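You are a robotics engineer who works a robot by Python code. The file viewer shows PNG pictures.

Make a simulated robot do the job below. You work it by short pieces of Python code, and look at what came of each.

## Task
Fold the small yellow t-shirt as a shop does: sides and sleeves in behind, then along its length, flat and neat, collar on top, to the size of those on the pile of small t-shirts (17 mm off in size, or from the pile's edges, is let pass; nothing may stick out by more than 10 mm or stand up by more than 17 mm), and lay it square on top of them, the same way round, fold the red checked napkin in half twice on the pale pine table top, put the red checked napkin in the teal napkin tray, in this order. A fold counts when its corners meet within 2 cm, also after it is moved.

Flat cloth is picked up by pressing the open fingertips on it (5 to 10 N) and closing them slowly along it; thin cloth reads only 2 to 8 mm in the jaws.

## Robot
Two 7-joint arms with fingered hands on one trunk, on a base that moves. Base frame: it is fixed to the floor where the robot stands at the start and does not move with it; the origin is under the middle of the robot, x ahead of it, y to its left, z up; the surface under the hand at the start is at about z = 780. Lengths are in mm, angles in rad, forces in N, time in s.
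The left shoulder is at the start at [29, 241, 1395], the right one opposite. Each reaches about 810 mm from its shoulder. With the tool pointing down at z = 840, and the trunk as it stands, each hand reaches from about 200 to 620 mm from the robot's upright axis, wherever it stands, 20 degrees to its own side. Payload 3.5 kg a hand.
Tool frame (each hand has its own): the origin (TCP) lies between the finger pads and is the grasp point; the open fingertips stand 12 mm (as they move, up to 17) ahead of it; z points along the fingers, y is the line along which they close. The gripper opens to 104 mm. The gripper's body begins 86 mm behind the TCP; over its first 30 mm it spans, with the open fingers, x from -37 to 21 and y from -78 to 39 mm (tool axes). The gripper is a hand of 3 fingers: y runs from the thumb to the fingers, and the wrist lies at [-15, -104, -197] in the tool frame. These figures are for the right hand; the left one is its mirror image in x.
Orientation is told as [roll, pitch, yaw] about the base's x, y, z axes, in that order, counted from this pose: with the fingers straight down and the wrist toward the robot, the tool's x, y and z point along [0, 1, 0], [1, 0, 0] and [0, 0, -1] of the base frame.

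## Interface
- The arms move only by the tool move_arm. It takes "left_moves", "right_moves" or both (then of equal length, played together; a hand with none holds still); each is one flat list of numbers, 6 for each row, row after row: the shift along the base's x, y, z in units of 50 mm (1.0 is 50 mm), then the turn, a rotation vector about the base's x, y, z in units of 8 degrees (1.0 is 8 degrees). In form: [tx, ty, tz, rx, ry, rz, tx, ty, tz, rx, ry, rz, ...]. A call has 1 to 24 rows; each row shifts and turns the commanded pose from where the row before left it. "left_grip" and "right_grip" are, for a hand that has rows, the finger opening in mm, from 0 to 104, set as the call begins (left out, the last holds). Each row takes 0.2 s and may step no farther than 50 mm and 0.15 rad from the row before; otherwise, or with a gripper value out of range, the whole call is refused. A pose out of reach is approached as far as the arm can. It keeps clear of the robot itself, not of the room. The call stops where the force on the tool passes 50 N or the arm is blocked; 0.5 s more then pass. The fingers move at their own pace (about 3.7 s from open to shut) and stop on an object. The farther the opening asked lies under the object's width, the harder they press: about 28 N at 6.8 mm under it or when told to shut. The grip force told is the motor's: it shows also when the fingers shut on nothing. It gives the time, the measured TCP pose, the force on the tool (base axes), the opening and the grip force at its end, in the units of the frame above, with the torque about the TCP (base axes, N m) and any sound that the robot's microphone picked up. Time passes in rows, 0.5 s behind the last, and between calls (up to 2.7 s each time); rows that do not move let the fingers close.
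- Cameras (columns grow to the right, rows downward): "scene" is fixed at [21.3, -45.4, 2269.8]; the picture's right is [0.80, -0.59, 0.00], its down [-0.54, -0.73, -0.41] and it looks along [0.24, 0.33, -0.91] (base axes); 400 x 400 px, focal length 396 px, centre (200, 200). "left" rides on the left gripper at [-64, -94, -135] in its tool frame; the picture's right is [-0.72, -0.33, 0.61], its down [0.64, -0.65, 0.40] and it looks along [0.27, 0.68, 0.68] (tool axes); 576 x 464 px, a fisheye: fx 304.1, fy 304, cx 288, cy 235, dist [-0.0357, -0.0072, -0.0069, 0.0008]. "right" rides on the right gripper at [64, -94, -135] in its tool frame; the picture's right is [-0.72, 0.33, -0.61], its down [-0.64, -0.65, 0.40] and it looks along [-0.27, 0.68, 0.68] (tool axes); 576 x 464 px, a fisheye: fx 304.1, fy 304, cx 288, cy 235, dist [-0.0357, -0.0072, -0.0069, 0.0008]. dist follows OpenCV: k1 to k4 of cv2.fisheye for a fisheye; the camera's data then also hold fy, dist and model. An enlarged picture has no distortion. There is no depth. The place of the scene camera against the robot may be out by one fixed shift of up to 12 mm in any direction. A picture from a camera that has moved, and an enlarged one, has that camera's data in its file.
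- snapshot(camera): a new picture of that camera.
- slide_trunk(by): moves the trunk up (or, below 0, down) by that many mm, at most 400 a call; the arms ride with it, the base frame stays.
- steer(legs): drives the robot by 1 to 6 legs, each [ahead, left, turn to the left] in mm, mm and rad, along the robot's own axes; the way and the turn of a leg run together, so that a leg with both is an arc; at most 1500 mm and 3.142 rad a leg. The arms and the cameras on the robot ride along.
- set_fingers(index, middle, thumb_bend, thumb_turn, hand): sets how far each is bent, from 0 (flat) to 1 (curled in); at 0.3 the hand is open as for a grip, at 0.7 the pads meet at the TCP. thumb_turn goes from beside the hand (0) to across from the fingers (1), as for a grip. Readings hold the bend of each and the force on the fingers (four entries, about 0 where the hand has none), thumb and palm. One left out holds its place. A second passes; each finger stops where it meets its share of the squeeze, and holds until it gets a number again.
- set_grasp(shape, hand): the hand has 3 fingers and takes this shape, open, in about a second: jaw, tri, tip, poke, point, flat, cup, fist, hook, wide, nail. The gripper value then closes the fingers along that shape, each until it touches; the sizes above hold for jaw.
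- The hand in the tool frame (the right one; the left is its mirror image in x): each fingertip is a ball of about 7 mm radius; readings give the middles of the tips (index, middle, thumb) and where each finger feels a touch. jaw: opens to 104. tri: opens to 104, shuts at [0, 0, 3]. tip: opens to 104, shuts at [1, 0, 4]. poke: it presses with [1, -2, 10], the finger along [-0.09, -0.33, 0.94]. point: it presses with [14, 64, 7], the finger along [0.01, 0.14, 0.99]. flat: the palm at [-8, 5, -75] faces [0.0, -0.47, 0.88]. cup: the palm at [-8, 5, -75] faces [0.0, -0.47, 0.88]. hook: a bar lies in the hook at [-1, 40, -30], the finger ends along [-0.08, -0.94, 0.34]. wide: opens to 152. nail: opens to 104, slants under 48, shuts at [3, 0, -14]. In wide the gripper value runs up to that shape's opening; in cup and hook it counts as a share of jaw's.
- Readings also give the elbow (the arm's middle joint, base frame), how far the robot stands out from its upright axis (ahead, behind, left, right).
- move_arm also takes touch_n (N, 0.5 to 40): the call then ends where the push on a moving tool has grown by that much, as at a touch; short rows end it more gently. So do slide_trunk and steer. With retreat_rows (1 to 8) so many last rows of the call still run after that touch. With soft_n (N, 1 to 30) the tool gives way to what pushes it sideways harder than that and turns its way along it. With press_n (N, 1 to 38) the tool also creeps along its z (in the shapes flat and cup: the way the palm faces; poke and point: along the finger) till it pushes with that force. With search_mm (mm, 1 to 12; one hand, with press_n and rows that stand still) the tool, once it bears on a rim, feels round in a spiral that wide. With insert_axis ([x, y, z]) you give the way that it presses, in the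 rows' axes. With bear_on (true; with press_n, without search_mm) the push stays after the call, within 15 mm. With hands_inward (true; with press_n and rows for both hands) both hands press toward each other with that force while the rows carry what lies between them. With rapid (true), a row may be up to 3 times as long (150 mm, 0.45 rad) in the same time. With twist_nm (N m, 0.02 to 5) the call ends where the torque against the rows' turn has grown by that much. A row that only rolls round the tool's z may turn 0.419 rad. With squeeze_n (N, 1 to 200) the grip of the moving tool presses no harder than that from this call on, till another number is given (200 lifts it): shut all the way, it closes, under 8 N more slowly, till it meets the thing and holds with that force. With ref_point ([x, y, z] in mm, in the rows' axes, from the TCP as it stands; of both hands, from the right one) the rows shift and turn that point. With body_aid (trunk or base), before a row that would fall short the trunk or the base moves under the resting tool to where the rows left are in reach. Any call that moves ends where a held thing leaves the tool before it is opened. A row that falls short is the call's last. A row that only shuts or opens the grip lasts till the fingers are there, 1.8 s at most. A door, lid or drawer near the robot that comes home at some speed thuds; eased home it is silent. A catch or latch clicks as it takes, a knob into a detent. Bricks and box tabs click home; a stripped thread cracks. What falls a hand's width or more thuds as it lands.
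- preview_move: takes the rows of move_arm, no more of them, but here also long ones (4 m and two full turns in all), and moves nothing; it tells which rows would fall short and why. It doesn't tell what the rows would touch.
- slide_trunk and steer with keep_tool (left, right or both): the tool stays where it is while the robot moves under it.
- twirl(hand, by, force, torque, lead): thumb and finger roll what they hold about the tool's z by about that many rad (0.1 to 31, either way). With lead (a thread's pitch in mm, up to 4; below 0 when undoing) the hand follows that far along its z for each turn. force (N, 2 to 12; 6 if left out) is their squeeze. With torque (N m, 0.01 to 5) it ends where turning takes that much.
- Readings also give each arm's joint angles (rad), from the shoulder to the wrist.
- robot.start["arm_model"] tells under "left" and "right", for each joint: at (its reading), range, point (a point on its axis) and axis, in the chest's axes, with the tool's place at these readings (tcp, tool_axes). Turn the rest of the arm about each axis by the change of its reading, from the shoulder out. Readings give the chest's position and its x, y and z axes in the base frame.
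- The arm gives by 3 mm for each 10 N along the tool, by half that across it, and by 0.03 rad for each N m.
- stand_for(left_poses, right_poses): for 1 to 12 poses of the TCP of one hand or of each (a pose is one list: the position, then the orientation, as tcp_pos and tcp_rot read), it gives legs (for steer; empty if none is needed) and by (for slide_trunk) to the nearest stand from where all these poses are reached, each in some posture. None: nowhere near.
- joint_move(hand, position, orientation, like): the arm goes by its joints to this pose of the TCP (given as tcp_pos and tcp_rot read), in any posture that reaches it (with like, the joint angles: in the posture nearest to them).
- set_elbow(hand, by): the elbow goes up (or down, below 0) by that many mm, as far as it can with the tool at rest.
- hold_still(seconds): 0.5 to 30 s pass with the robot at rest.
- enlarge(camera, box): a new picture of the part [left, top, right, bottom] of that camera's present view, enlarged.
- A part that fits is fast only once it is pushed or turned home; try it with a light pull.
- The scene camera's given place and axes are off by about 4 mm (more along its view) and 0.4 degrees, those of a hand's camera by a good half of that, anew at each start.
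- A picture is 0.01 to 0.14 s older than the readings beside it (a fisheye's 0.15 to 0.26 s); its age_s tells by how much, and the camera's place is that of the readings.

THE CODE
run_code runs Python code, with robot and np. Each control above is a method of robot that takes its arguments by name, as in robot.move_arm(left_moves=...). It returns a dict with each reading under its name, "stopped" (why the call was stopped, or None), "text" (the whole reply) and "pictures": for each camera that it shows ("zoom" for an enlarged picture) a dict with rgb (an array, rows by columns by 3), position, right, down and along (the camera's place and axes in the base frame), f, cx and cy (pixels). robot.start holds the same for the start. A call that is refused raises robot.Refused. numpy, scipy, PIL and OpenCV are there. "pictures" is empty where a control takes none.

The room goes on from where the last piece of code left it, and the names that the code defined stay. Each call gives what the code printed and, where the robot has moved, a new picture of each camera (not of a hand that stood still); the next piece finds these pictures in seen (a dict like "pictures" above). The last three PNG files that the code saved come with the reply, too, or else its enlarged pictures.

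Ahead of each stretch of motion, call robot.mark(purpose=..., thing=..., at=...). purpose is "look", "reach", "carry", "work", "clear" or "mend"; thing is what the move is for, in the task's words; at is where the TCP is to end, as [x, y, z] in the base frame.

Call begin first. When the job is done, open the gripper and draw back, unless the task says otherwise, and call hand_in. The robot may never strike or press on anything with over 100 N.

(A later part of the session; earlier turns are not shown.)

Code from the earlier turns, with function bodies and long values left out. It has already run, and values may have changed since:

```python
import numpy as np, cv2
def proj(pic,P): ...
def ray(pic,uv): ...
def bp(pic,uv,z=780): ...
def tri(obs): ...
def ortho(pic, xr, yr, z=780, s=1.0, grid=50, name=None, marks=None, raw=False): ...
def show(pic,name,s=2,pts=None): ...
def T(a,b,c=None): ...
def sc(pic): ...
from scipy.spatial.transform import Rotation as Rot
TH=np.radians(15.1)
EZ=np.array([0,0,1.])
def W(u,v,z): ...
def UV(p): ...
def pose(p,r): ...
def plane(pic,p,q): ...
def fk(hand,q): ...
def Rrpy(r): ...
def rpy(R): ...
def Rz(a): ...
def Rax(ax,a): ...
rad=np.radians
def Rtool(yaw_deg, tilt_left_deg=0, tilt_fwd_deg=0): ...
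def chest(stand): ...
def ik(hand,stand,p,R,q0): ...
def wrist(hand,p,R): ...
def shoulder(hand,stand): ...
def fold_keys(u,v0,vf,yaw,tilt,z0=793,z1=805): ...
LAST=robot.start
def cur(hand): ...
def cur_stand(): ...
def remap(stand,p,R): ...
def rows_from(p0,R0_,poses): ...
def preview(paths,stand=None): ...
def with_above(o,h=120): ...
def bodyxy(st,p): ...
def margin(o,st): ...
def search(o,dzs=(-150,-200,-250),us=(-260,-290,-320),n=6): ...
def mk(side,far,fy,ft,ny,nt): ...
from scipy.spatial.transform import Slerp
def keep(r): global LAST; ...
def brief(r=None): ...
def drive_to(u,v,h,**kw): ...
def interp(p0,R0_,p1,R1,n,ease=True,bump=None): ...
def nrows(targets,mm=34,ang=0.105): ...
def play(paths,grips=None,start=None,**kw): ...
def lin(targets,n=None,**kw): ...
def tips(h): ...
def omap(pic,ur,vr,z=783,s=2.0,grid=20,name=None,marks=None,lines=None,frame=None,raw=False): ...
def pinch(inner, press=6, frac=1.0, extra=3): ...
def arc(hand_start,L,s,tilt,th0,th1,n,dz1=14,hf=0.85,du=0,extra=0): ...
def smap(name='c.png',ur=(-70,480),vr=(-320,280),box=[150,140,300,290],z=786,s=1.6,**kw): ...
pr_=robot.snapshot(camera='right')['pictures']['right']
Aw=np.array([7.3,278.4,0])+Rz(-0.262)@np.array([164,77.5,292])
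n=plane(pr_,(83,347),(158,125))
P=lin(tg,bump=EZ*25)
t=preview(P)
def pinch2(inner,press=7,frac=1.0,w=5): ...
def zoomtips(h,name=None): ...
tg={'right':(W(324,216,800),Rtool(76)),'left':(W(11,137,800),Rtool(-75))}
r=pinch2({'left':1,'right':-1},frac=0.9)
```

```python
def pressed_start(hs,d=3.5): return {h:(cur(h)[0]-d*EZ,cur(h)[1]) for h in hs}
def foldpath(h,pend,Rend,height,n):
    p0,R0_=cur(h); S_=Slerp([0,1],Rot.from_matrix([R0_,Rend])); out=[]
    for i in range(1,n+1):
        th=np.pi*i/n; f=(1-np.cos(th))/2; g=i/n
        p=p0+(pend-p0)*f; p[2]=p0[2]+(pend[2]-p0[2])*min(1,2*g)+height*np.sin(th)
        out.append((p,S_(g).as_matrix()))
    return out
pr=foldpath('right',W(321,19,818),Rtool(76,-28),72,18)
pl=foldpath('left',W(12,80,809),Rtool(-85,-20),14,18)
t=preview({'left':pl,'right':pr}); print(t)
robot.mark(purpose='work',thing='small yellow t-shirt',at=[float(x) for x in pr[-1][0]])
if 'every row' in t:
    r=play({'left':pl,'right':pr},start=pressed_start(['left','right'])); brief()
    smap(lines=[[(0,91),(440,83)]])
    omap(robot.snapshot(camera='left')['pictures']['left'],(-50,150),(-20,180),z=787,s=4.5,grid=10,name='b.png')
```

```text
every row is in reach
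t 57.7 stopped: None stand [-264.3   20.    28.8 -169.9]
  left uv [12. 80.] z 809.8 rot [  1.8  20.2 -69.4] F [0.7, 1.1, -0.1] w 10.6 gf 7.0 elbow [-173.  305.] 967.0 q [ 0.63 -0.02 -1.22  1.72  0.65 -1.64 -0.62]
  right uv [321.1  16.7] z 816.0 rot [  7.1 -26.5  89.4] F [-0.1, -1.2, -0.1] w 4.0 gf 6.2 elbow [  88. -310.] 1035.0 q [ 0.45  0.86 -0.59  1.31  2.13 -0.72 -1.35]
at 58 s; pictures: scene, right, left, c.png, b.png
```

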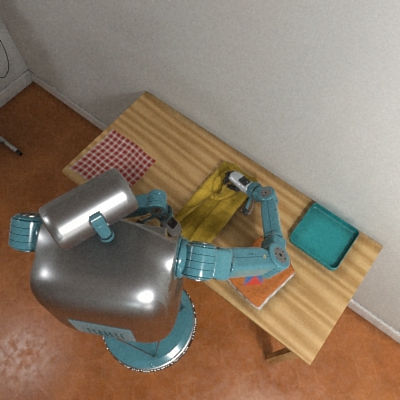

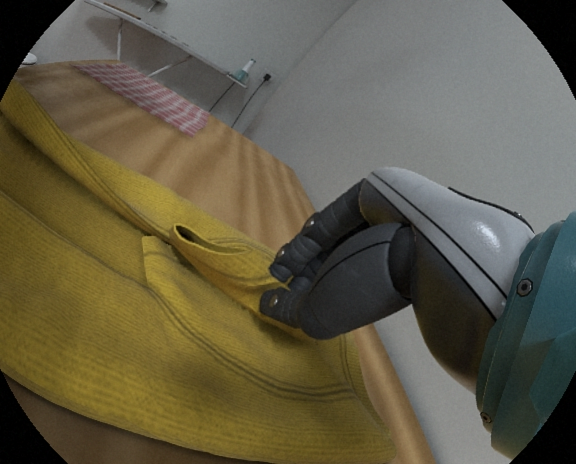

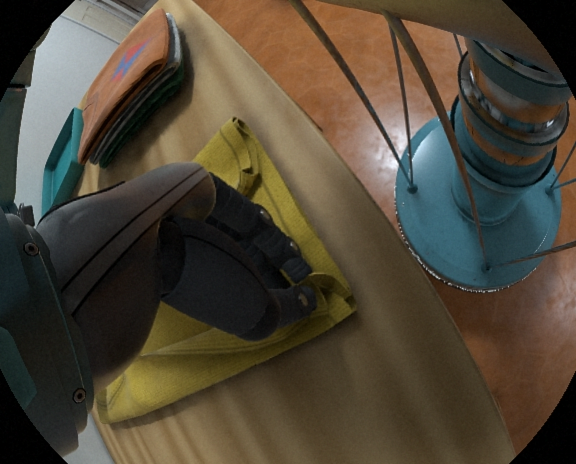

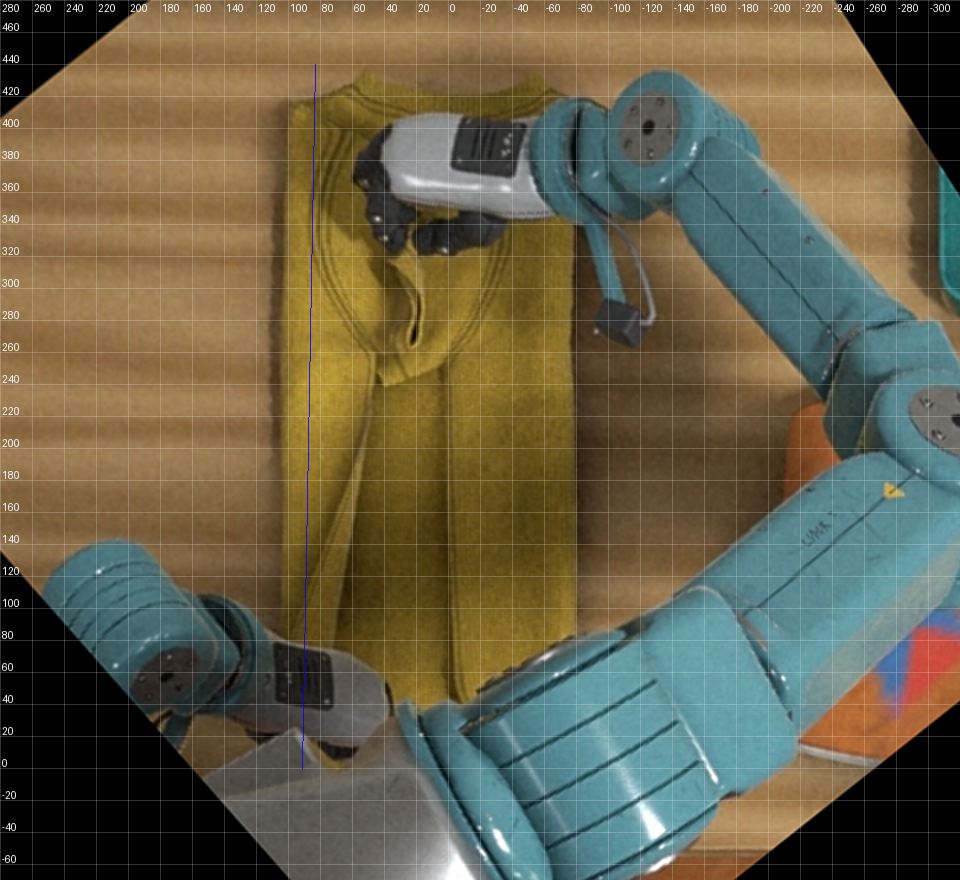

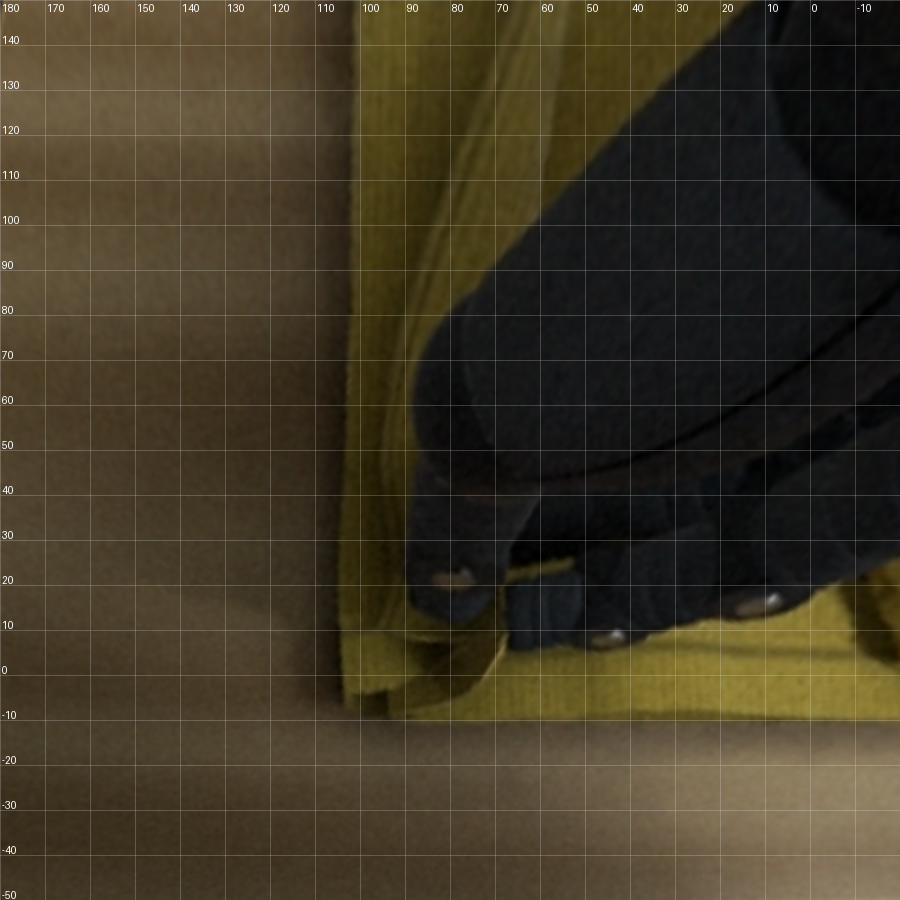

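```python
r=play(lin({'left':(W(11,67,808),Rtool(-85,-22)),'right':(W(321,9,816),Rtool(76,-28))},n=3))
p0,R0_=cur('left')
pl=[(p0,R0_)]+interp(p0,R0_,W(9,50,805),Rtool(-88,-8),4,ease=False)
pl+=interp(*pl[-1],W(5,22,805),Rtool(-90,0),6,ease=False)
pl+=interp(*pl[-1],W(12,8,850),Rtool(-85,0),4)
p0,R0_=cur('right')
pr=[(p0,R0_)]+interp(p0,R0_,W(323,-15,812),Rtool(82,-10),4,ease=False)
pr+=interp(*pr[-1],W(328,-72,812),Rtool(88,0),6,ease=False)
pr+=interp(*pr[-1],W(310,-105,885),Rtool(80,0),4)
t=preview({'left':pl,'right':pr}); print(t)
if 'every row' in t:
    r=play({'left':pl,'right':pr},grips={'left':22,'right':18}); brief()
    smap()
    omap(robot.snapshot(camera='left')['pictures']['left'],(-50,200),(-120,130),z=789,s=3.5,grid=10,name='a.png')
    omap(robot.snapshot(camera='right')['pictures']['right'],(150,460),(-130,150),z=792,s=3,grid=10,name='b.png')
```

```text
every row is in reach
t 62.8 stopped: None stand [-264.3   20.    28.8 -169.6]
  left uv [11.5  7.9] z 849.6 rot [  0.1   0.1 -70.2] F [-0.2, 0.3, -0.3] w 21.0 gf 0.1 elbow [-169.  307.] 971.0 q [ 0.65 -0.02 -1.21  1.76  0.89 -1.4  -0.59]
  right uv [ 309.2 -105.5] z 885.2 rot [-0.2  0.  95.2] F [0.4, 0.1, -0.8] w 19.0 gf 0.0 elbow [  97. -384.] 1153.0 q [ 0.64  1.32 -0.8   1.68  1.79 -0.84 -0.83]
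at 63 s; pictures: scene, right, left, c.png, a.png, b.png
```

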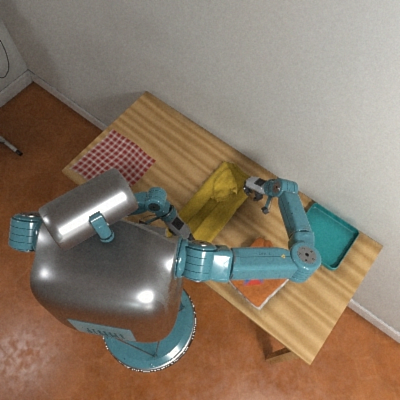

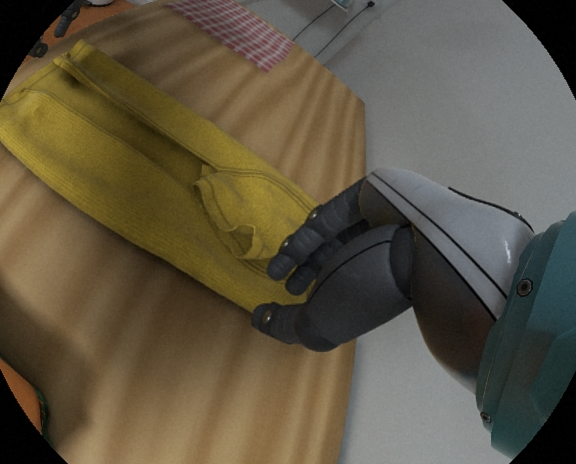

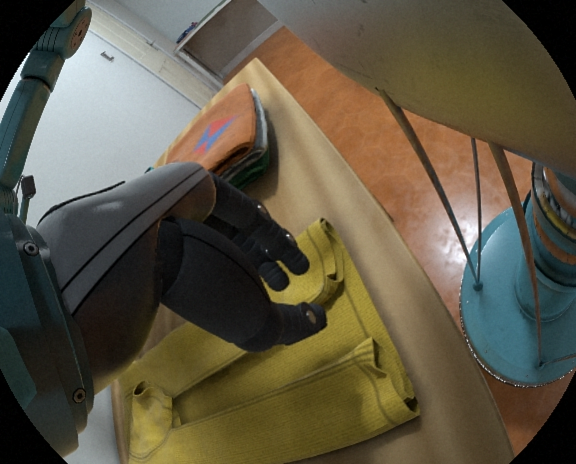

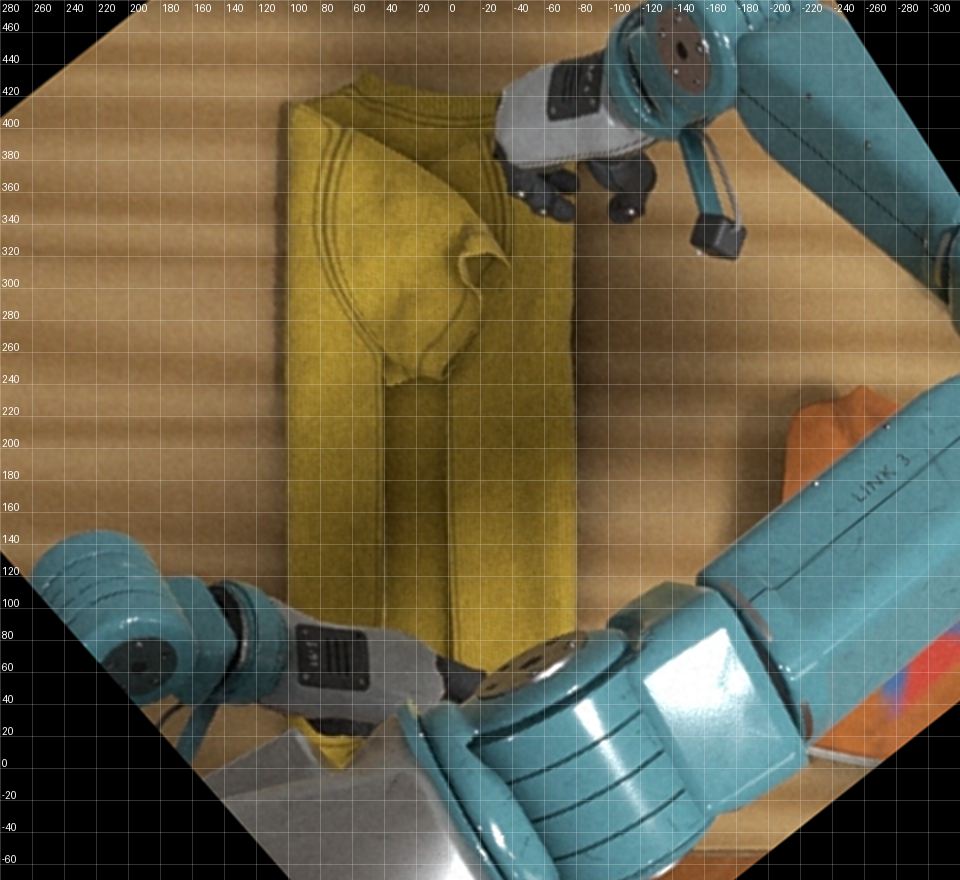

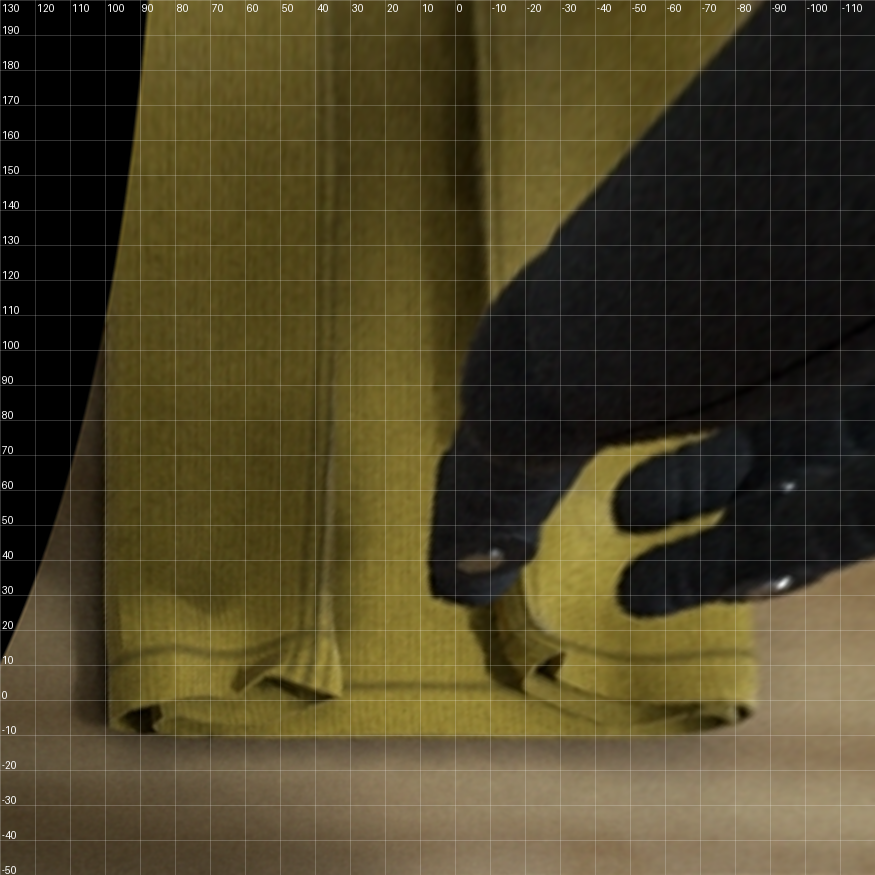

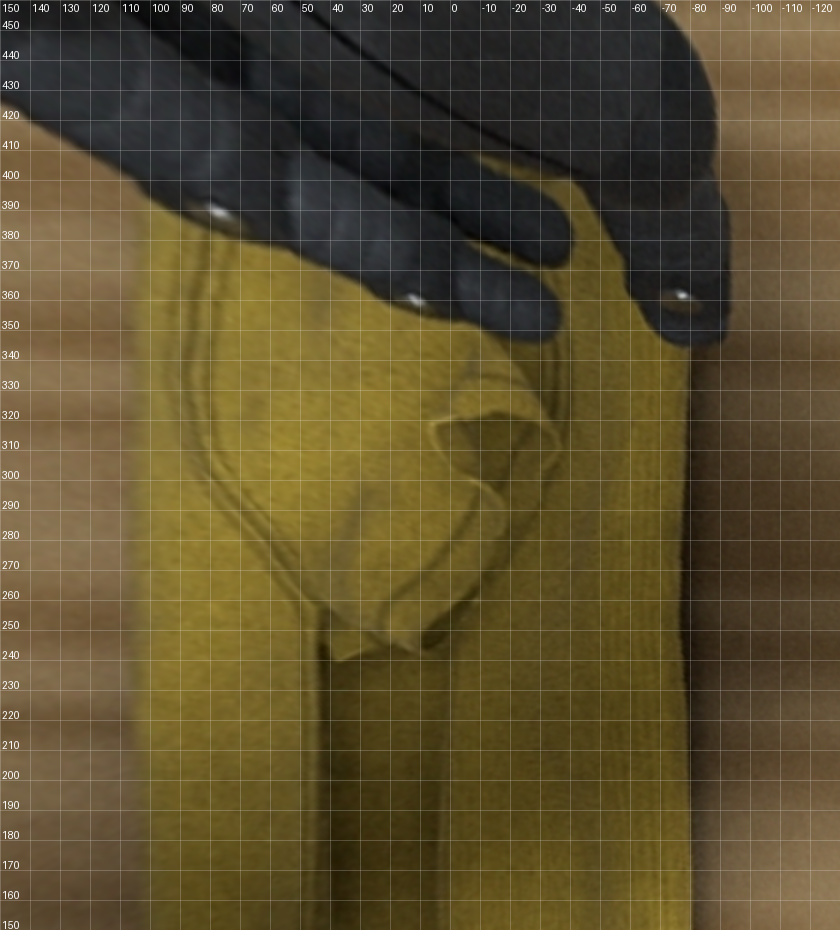

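```python
brief()
show(robot.enlarge(camera='right',box=[150,110,330,290])['pictures']['zoom'],'a.png',s=1)
show(robot.enlarge(camera='left',box=[260,200,440,440])['pictures']['zoom'],'b.png',s=1)
pr_=robot.snapshot(camera='right')['pictures']['right']
omap(pr_,(250,620),(-100,700),z=780,s=1.2,grid=50,name='c.png')
```

```text
t 62.8 stopped: None stand [-264.3   20.    28.8 -169.6]
  left uv [11.5  7.9] z 849.6 rot [  0.1   0.1 -70.2] F [-0.2, 0.3, -0.3] w 21.0 gf 0.1 elbow [-169.  307.] 971.0 q [ 0.65 -0.02 -1.21  1.76  0.89 -1.4  -0.59]
  right uv [ 309.2 -105.5] z 885.2 rot [-0.2  0.  95.2] F [0.4, 0.1, -0.8] w 19.0 gf 0.0 elbow [  97. -384.] 1153.0 q [ 0.64  1.32 -0.8   1.68  1.79 -0.84 -0.83]
at 63 s; pictures: a.png, b.png, c.png
```

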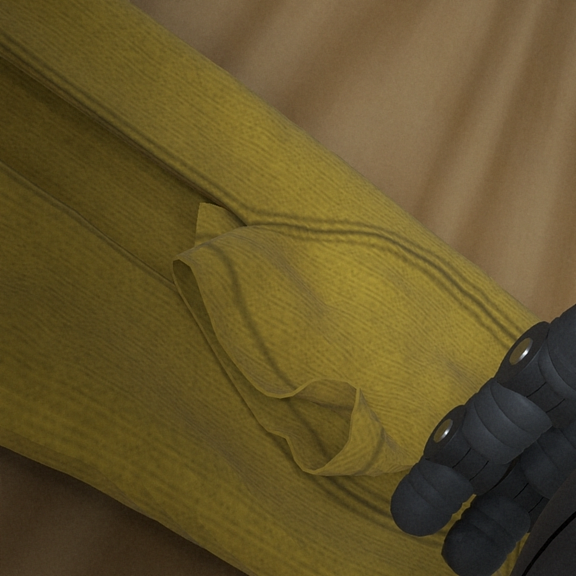

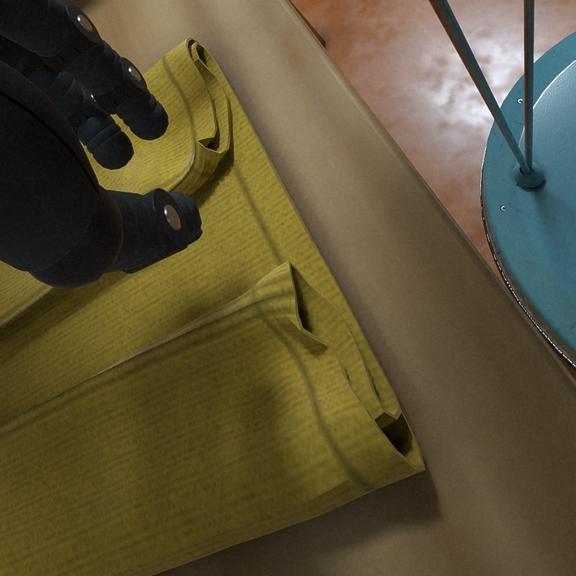

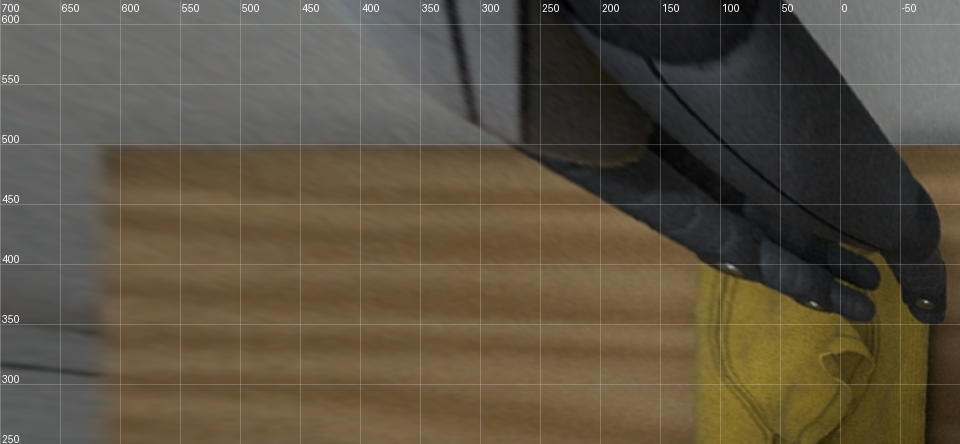

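```python
print(LAST['chest position'],LAST['chest axes'],LAST['robot x, y, heading'])
def chest(stand):
    u,v,h,dz=stand; Rr=Rz(TH+rad(h))
    fw=np.interp(dz,[-490,-220,0,264],[110,53.5,7,0]); pit=np.interp(dz,[-490,-220,0,264],[0.31,0.153,0.0256,0])
    return W(u,v,1395.6+dz)+Rr@np.array([fw,0,0]), Rr@Rax([0,1,0],pit)
print(chest(cur_stand()))
def remap(stand,p,R):
    c0,C0=chest(cur_stand()); c,C=chest(stand); M=C0@C.T
    return c0+M@(p-c),M@R
def preview_multi(seq):
    # seq: list of (stand, {hand:(p,R)})
    kw={h+'_moves':rows_from(*cur(h),[remap(st,*d[h]) for st,d in seq]) for h in seq[0][1]}
    t=robot.preview_move(**kw)['text']
    return '\n'.join(l for l in t.split('\n') if 'fingertips at' not in l)
def pair(cu,cv,z,ang,yl,yr,half=68):
    # ang: bearing (shirt frame) of the line from the left hand to the right hand
    d=np.array([np.cos(rad(ang)),np.sin(rad(ang))])*half
    return {'left':(W(cu-d[0],cv-d[1],z),Rtool(yl)),'right':(W(cu+d[0],cv+d[1],z),Rtool(yr))}
dz=cur_stand()[3]
for uf in (128,):
  for st in [(-262,-330,45,dz),(-262,-280,45,dz),(-262,-230,35,dz),(-262,-330,55,dz),(-262,-180,35,dz),(-262,-250,50,dz)]:
    h=st[2]; c=np.array(st[:2])+480*np.array([np.cos(rad(h)),np.sin(rad(h))])
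    seq=[(st,pair(c[0],c[1],900,h-30,h-60,h+70,half=110)),(st,pair(uf,10,880,70,0,150,half=80)),(st,pair(uf,10,860,90,0,175)),(st,pair(uf,10,793,90,0,175)),(st,pair(uf+60,10,1060,90,0,175))]
    print(uf,st); print('   ',preview_multi(seq)[:600])
```

```text
[26.0, 344.4, 1226.0] [[0.7175, 0.6875, -0.1117], [-0.6918, 0.722, 0.0], [0.0807, 0.0773, 0.9937]] [-2.4, 318.0, 0.767]
(array([  28.44985819,  347.7350808 , 1226.        ]), array([[ 0.71448417, -0.69397838,  0.08891784],
       [ 0.68866587,  0.71999584,  0.08570475],
       [-0.12349772,  0.        ,  0.99234486]]))
128 (-262, -330, 45, -169.5999999999999)
    left hand would fall short: row 5 (row 5: the arm would meet the other arm; short by 96.0 mm and 0.0 rad; another posture of the arm reaches the last pose; with body_aid the robot looks for a place from which the rows are in reach)
right hand would fall short: row 2, 3, 4, 5 (row 2: the arm is stretched; short by 17.0 mm and 0.175 rad; no clear posture reaches the last pose from here; it does with the base 100.0 mm ahead and 0.0 to the left and the trunk moved by -150.0; with body_aid the robot looks for a place from which the rows are in reach)
128 (-262, -280, 45, -169.5999999999999)
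    left hand would fall short: row 5 (row 5: the arm would meet the other arm; short by 76.0 mm and 0.0 rad; another posture of the arm reaches the last pose; with body_aid the robot looks for a place from which the rows are in reach)
right hand would fall short: row 3, 4, 5 (row 3: the arm is stretched; short by 12.0 mm and 0.157 rad; the last pose is in reach with the trunk moved by -150.0 mm; with body_aid the robot looks for a place from which the rows are in reach)
128 (-262, -230, 35, -169.5999999999999)
    left hand would fall short: row 5 (row 5: the arm would meet the other arm; short by 103.0 mm and 0.0 rad; another posture of the arm reaches the last pose; with body_aid the robot looks for a place from which the rows are in reach)
right hand would fall short: row 3, 4, 5 (row 3: the arm is stretched; short by 15.0 mm and 0.192 rad; no clear posture reaches the last pose from here; it does with the base 100.0 mm ahead and 0.0 to the left; it does with the tool turned by [0.524, 0.035, 0.0] rad about the base axes; with body_aid the robot looks for a place from which the rows are in reach)
128 (-262, -330, 55, -169.5999999999999)
    left hand would fall short: row 5 (row 5: the arm would meet the other arm; short by 58.0 mm and 0.0 rad; another posture of the arm reaches the last pose; with body_aid the robot looks for a place from which the rows are in reach)
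right hand would fall short: row 3, 4, 5 (row 3: the arm is stretched; short by 14.0 mm and 0.175 rad; the last pose is in reach with the trunk moved by -150.0 mm; with body_aid the robot looks for a place from which the rows are in reach)
128 (-262, -180, 35, -169.5999999999999)
    every row is in reach
128 (-262, -250, 50, -169.5999999999999)
    every row is in reach
at 63 s; pictures: scene
```

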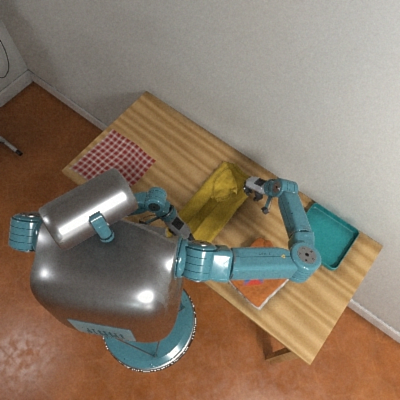

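```python
def carry_seq(st0,st1,yl=10,yr=172,uf=128):
    h=st0[2]; c=np.array(st0[:2])+480*np.array([np.cos(rad(h)),np.sin(rad(h))])
    seq=[(st0,pair(c[0],c[1],900,h-30,h-60,h+70,half=110)),(st0,pair(uf,10,880,70,yl,150,half=80)),(st0,pair(uf,10,793,90,yl,yr)),(st0,pair(uf+70,10,1070,90,yl,yr))]
    # turn in the body frame, then hand over to the end stand
    b0=90-st0[2]; b1=-98-st1[2]
    cb0=bodyxy(st0,W(uf+70,10,0)); cb1=bodyxy(st1,W(225,-313,0))
    for f in (.25,.5,.75):
        cb=cb0+(cb1-cb0)*f; a=b0+(b1-b0)*f+st0[2]
        cw=np.array(st0[:2])+np.array([[np.cos(rad(h)),-np.sin(rad(h))],[np.sin(rad(h)),np.cos(rad(h))]])@cb
        seq.append((st0,pair(cw[0],cw[1],1070,a,yl+a-90,yr+a-90)))
    seq+=[(st1,pair(225,-313,1070,-98,yl-188,yr-188)),(st1,pair(110,-297,960,-98,yl-188,yr-188)),(st1,pair(8,-283,860,-98,yl-188,yr-188)),(st1,pair(-30,-278,860,-98,yl-188,yr-188))]
    return seq
for st0 in [(-262,-200,42,dz)]:
  for st1 in [(-262,-30,-40,dz),(-262,-80,-35,dz),(-280,0,-45,dz),(-300,-50,-40,dz),(-262,30,-50,dz),(-262,-30,-50,dz)]:
    print(st0,st1); print('   ',preview_multi(carry_seq(st0,st1))[:700])
```

```text
(-262, -200, 42, -169.5999999999999) (-262, -30, -40, -169.5999999999999)
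    every row is in reach
(-262, -200, 42, -169.5999999999999) (-262, -80, -35, -169.5999999999999)
    every row is in reach
(-262, -200, 42, -169.5999999999999) (-280, 0, -45, -169.5999999999999)
    every row is in reach
(-262, -200, 42, -169.5999999999999) (-300, -50, -40, -169.5999999999999)
    every row is in reach
(-262, -200, 42, -169.5999999999999) (-262, 30, -50, -169.5999999999999)
    every row is in reach
(-262, -200, 42, -169.5999999999999) (-262, -30, -50, -169.5999999999999)
    every row is in reach
at 63 s; pictures: scene
```

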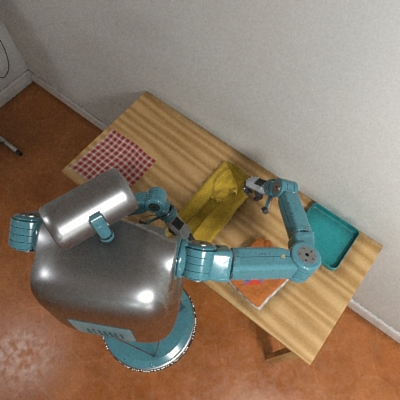

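```python
robot.mark(purpose='work',thing='small yellow t-shirt',at=[float(x) for x in W(332,-62,809)])
Rb=Rtool(88,12)
pr=interp(*cur('right'),W(296,-2,832),Rb,5,bump=EZ*12)
pr+=interp(*pr[-1],W(298,-6,811),Rb,2,ease=False)
pr+=interp(*pr[-1],W(330,-60,808),Rb,6,ease=False)
pr+=interp(*pr[-1],W(290,-100,885),Rtool(70,0),4)
t=preview({'right':pr}); print(t)
if 'every row' in t:
    r=play({'right':pr}); brief()
    smap(ur=(-30,470),vr=(-160,200),s=2)
    show(robot.enlarge(camera='right',box=[150,110,330,290])['pictures']['zoom'],'a.png',s=1)
```

```text
every row is in reach
t 66.8 stopped: None stand [-264.3   20.    28.8 -170. ]
  left uv [11.8  8.3] z 849.2 rot [  0.1   0.1 -70.2] F [-0.4, 0.8, 0.1] w 21.0 gf 0.0 elbow [-169.  308.] 970.0 q [ 0.65 -0.02 -1.21  1.76  0.9  -1.4  -0.59]
  right uv [290.2 -99. ] z 885.1 rot [ 0.3  0.  85.1] F [0.0, 0.5, -0.6] w 19.0 gf 0.1 elbow [  88. -397.] 1169.0 q [ 0.59  1.4  -0.83  1.85  1.61 -0.68 -0.47]
at 67 s; pictures: scene, right, c.png, a.png
```

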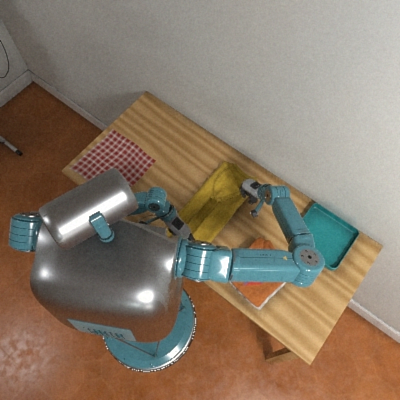

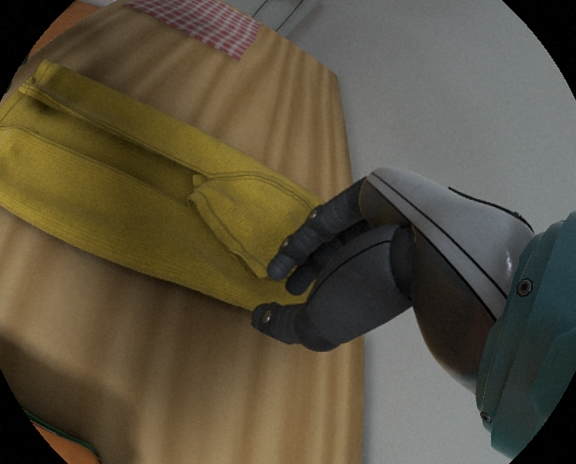

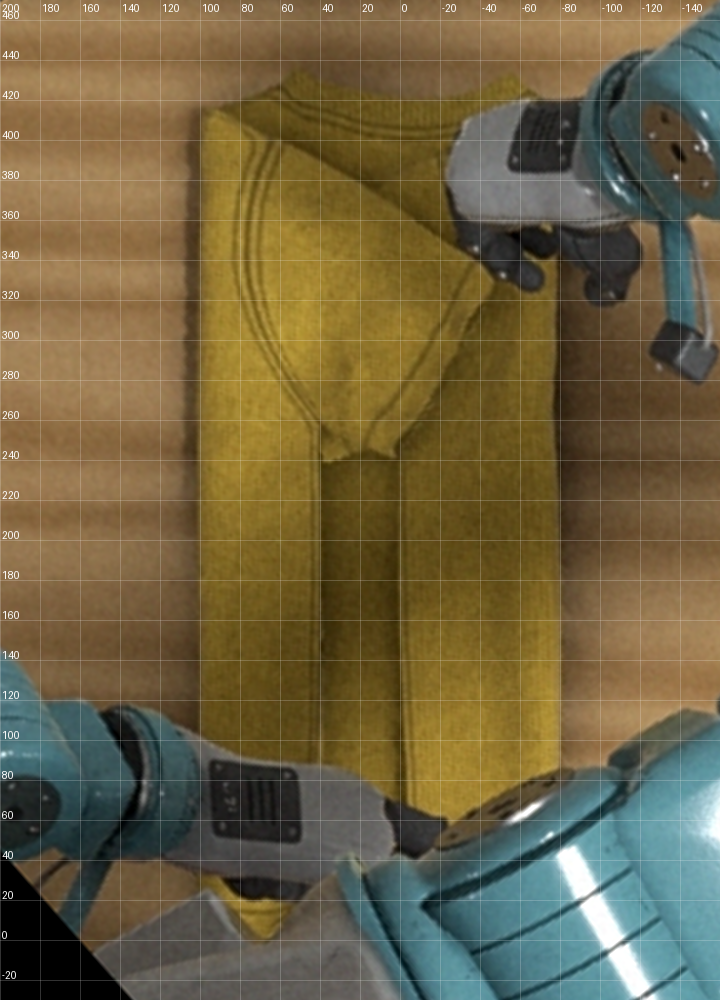

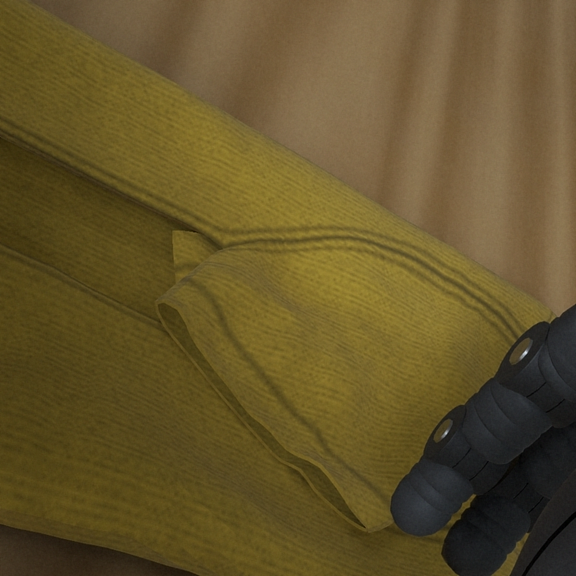

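```python
def hem(u,z,tilt=0,vl=75,vr=-56,yaw=22): return {'left':(W(u,vl,z),Rtool(-yaw,0,tilt)),'right':(W(u,vr,z),Rtool(yaw,0,tilt))}
for dz_ in (-170,-220):
  for ua in (-340,-370,-400):
    a_=(ua,10,0,dz_); b_=(-258,10,0,dz_)
    seq=[(a_,hem(100,900,0,vl=110,vr=-110,yaw=40)),(a_,hem(16,860)),(a_,hem(16,793)),(a_,hem(-65,830,22)),(a_,hem(50,940,28)),(b_,hem(135,940,30)),(b_,hem(305,815,38)),(b_,hem(365,812,0))]
    print(dz_,ua,preview_multi(seq)[:500])
```

```text
-170 -340 left hand would fall short: row 7 (row 7: the arm is stretched; short by 16.0 mm and 0.017 rad; another posture of the arm reaches the last pose; with body_aid the robot looks for a place from which the rows are in reach)
right hand would fall short: row 7 (row 7: the arm is stretched; short by 17.0 mm and 0.017 rad; another posture of the arm reaches the last pose; with body_aid the robot looks for a place from which the rows are in reach)
-170 -370 left hand would fall short: row 7 (row 7: the arm is stretched; short by 16.0 mm and 0.017 rad; another posture of the arm reaches the last pose; with body_aid the robot looks for a place from which the rows are in reach)
right hand would fall short: row 7 (row 7: the arm is stretched; short by 17.0 mm and 0.017 rad; another posture of the arm reaches the last pose; with body_aid the robot looks for a place from which the rows are in reach)
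-170 -400 left hand would fall short: row 7 (row 7: the arm is stretched; short by 15.0 mm and 0.017 rad; another posture of the arm reaches the last pose; with body_aid the robot looks for a place from which the rows are in reach)
right hand would fall short: row 7 (row 7: the arm is stretched; short by 17.0 mm and 0.017 rad; another posture of the arm reaches the last pose; with body_aid the robot looks for a place from which the rows are in reach)
-220 -340 every row is in reach
-220 -370 every row is in reach
-220 -400 every row is in reach
at 67 s; pictures: scene
```

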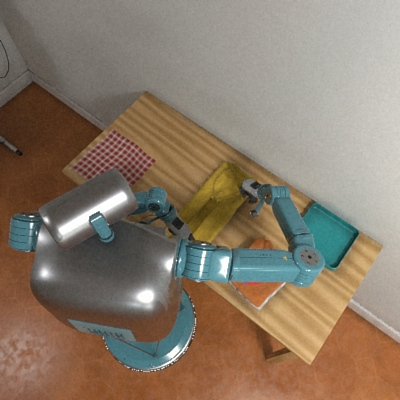

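```python
robot.mark(purpose='reach',thing='small yellow t-shirt',at=[float(x) for x in W(16,75,793)])
r=drive_to(-362,10,0); brief()
P=lin(hem(18,850),bump=EZ*22); t=preview(P); print(t)
if 'every row' in t and not r['stopped']:
    r=play(P,grips={'left':36,'right':36}); brief()
    mk_=[UV(t) for t in tips('left')]+[UV(t) for t in tips('right')]
    omap(robot.snapshot(camera='left')['pictures']['left'],(-50,120),(-110,130),z=789,s=4,grid=10,name='a.png',marks=mk_)
    omap(robot.snapshot(camera='right')['pictures']['right'],(-50,120),(-110,130),z=789,s=4,grid=10,name='b.png',marks=mk_)
    smap(ur=(-50,470),vr=(-160,200),s=2)
```

```text
t 68.7 stopped: None stand [-3.612e+02  8.600e+00  3.000e-01 -1.700e+02]
  left uv [-124.3 -132.1] z 849.4 rot [  0.1   0.1 -98.6] F [-0.2, 0.5, -0.1] w 21.0 gf 0.1 elbow [-140.  217.] 970.0 q [ 0.65 -0.02 -1.21  1.76  0.89 -1.4  -0.59]
  right uv [  69.6 -358.9] z 884.8 rot [ 0.3  0.  56.8] F [0.3, -0.2, -0.5] w 19.0 gf 0.1 elbow [-251. -525.] 1169.0 q [ 0.59  1.4  -0.84  1.85  1.61 -0.68 -0.47]
every row is in reach
t 72.3 stopped: None stand [-3.615e+02  8.500e+00  3.000e-01 -1.697e+02]
  left uv [17.4 75.1] z 850.3 rot [-0.1  0.  -6.9] F [-0.3, -0.1, -0.2] w 35.0 gf 0.1 elbow [-238.  329.] 939.0 q [ 0.27  0.33 -0.74  2.2   0.08 -1.49  0.48]
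  right uv [ 17.2 -56.4] z 850.1 rot [ 0.1  0.2 36.9] F [0.7, -0.1, -0.5] w 35.9 gf 0.0 elbow [-170. -365.] 986.0 q [ 0.57  0.54 -1.07  2.21  0.2  -1.45  0.85]
at 72 s; pictures: scene, right, left, a.png, b.png, c.png
```

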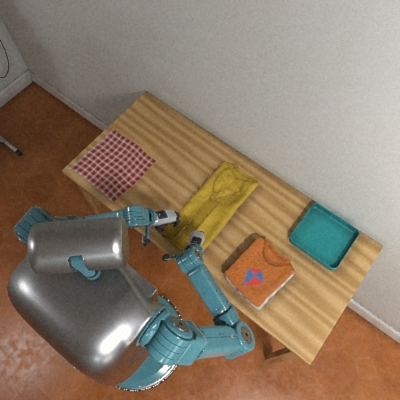

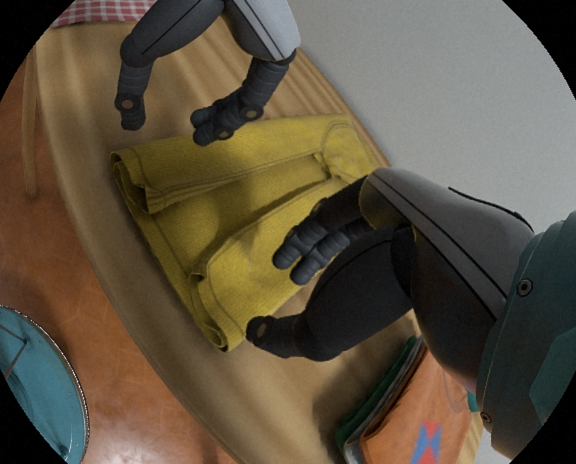

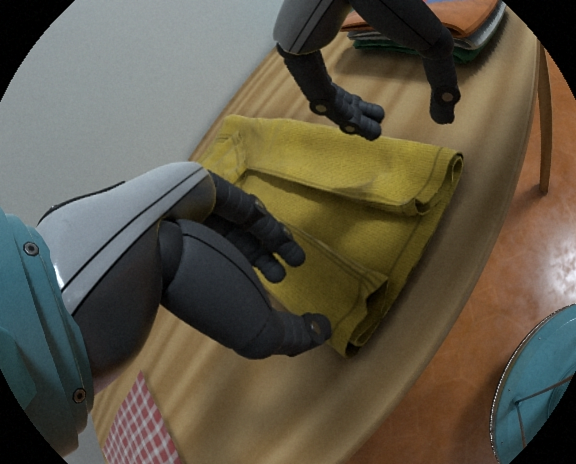

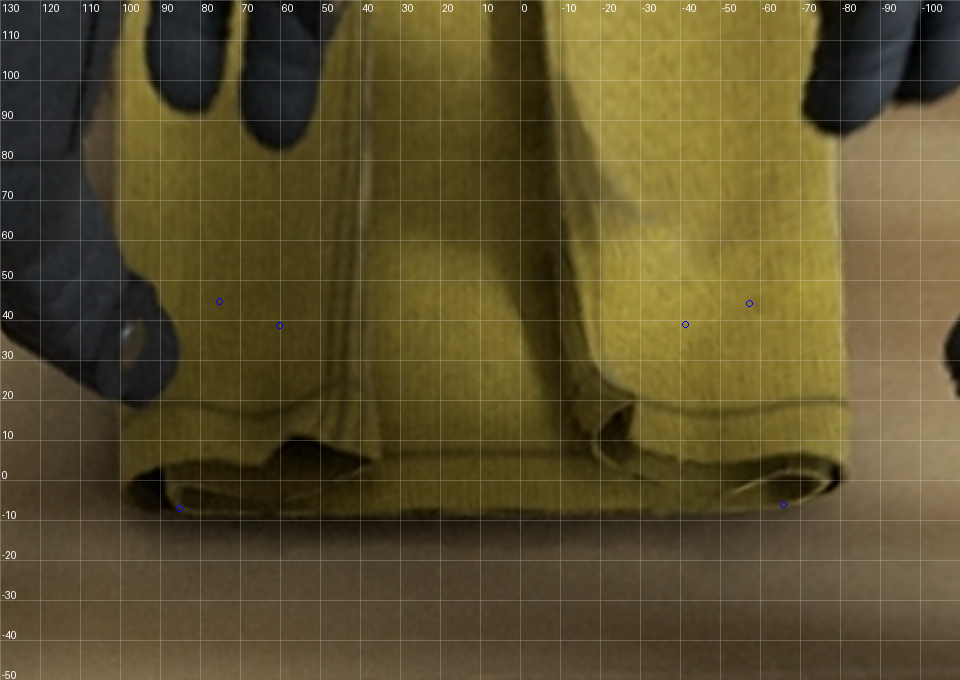

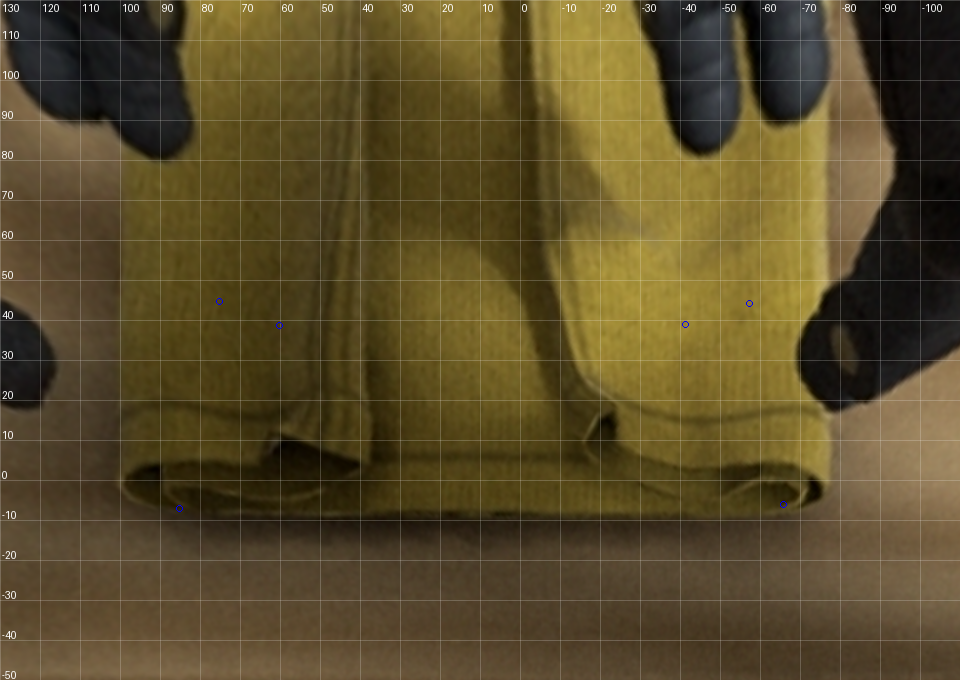

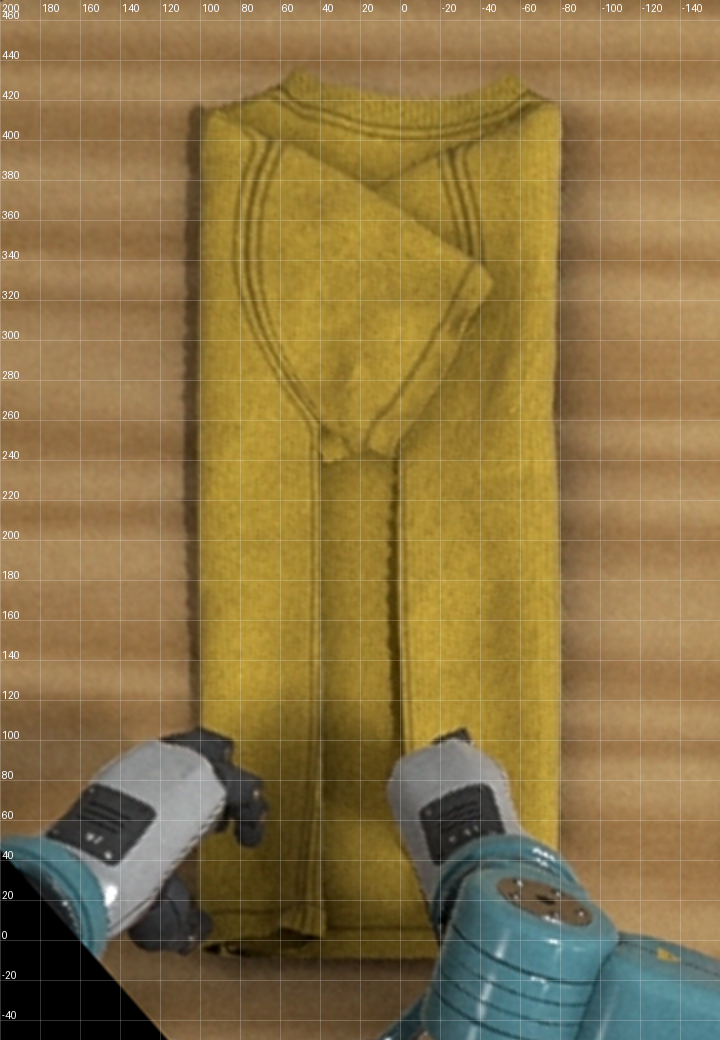

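```python
def pinch2(inner,press=7,frac=1.0,w=5,sq=7):
    kw={}; n=int(np.ceil((max(LAST[h+'_gripper_width'] for h in inner)-w)/5.6))+1
    for h,s in inner.items():
        p,R=cur(h); d=R[:,1].copy(); d[2]=0; d/=np.linalg.norm(d)
        tot=frac*(LAST[h+'_gripper_width']-w)/2; rows=[]
        for i in range(n):
            st=min(2.8*frac,tot); tot-=st; rows+=list(s*d*st/50)+[0,0,0]
        kw[h+'_moves']=[float(x) for x in rows]; kw[h+'_grip']=w
    r=keep(robot.move_arm(press_n=press,squeeze_n=sq,**kw))
    kw={}
    for h in inner: kw[h+'_moves']=[0]*12; kw[h+'_grip']=0
    return keep(robot.move_arm(squeeze_n=sq,**kw))
r=play(lin(hem(21,802,vl=72,vr=-53),n=4))
r=keep(robot.move_arm(left_moves=[0]*6*5,right_moves=[0]*6*5,press_n=7)); brief()
print([UV(t).round(1) for t in tips('right')],[UV(t).round(1) for t in tips('left')])
r=pinch2({'left':1,'right':1},frac=0.8,sq=10); brief()
print(r['left_fingertips'],r['right_fingertips'])
print([UV(t).round(1) for t in tips('right')],[UV(t).round(1) for t in tips('left')])
zoomtips('left'); zoomtips('right')
```

```text
t 75.2 stopped: None stand [-3.615e+02  8.500e+00  3.000e-01 -1.696e+02]
  left uv [21.4 71.1] z 794.6 rot [ 0.1 -0.5 -7. ] F [1.0, 0.2, 7.3] w 36.2 gf 0.1 elbow [-254.  328.] 936.0 q [ 0.22  0.33 -0.77  2.04  0.02 -1.28  0.48]
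  right uv [ 21.  -52.7] z 795.0 rot [ 0.1  0.  37. ] F [0.5, -0.5, 6.9] w 36.4 gf 0.0 elbow [-186. -359.] 975.0 q [ 0.5   0.52 -1.11  2.05  0.11 -1.27  0.85]
[array([ 42.7, -37.7]), array([ 46.9, -53.3]), array([ -2.3, -62.2])] [array([42.6, 56.1]), array([48.7, 71.1]), array([-3.1, 81.1])]
t 77.6 stopped: None stand [-3.615e+02  8.500e+00  3.000e-01 -1.697e+02]
  left uv [32.  66.1] z 793.4 rot [ 0.1 -0.2 -7.1] F [-3.1, 1.1, 7.6] w 9.5 gf 10.5 elbow [-245.  321.] 935.0 q [ 0.25  0.3  -0.77  2.    0.04 -1.28  0.47]
  right uv [ 31.9 -48. ] z 794.5 rot [-0.1 -0.3 37.2] F [-0.6, -1.8, 6.2] w 5.0 gf 9.9 elbow [-180. -353.] 974.0 q [ 0.52  0.5  -1.1   2.01  0.12 -1.26  0.83]
[[-4.4, 7.3, 2.4], [10.6, 9.1, 1.4], [-0.5, -8.2, 1.1]] [[5.6, 7.1, 2.7], [-11.7, 6.9, 2.9], [0.2, -9.1, 2.0]]
[array([ 36.4, -40.1]), array([ 42.7, -56.2]), array([ 23.4, -51.2])] [array([37.1, 59.3]), array([44.5, 72.5]), array([24.3, 68.8])]
at 78 s; pictures: scene, right, left, left_tips.png, right_tips.png
```

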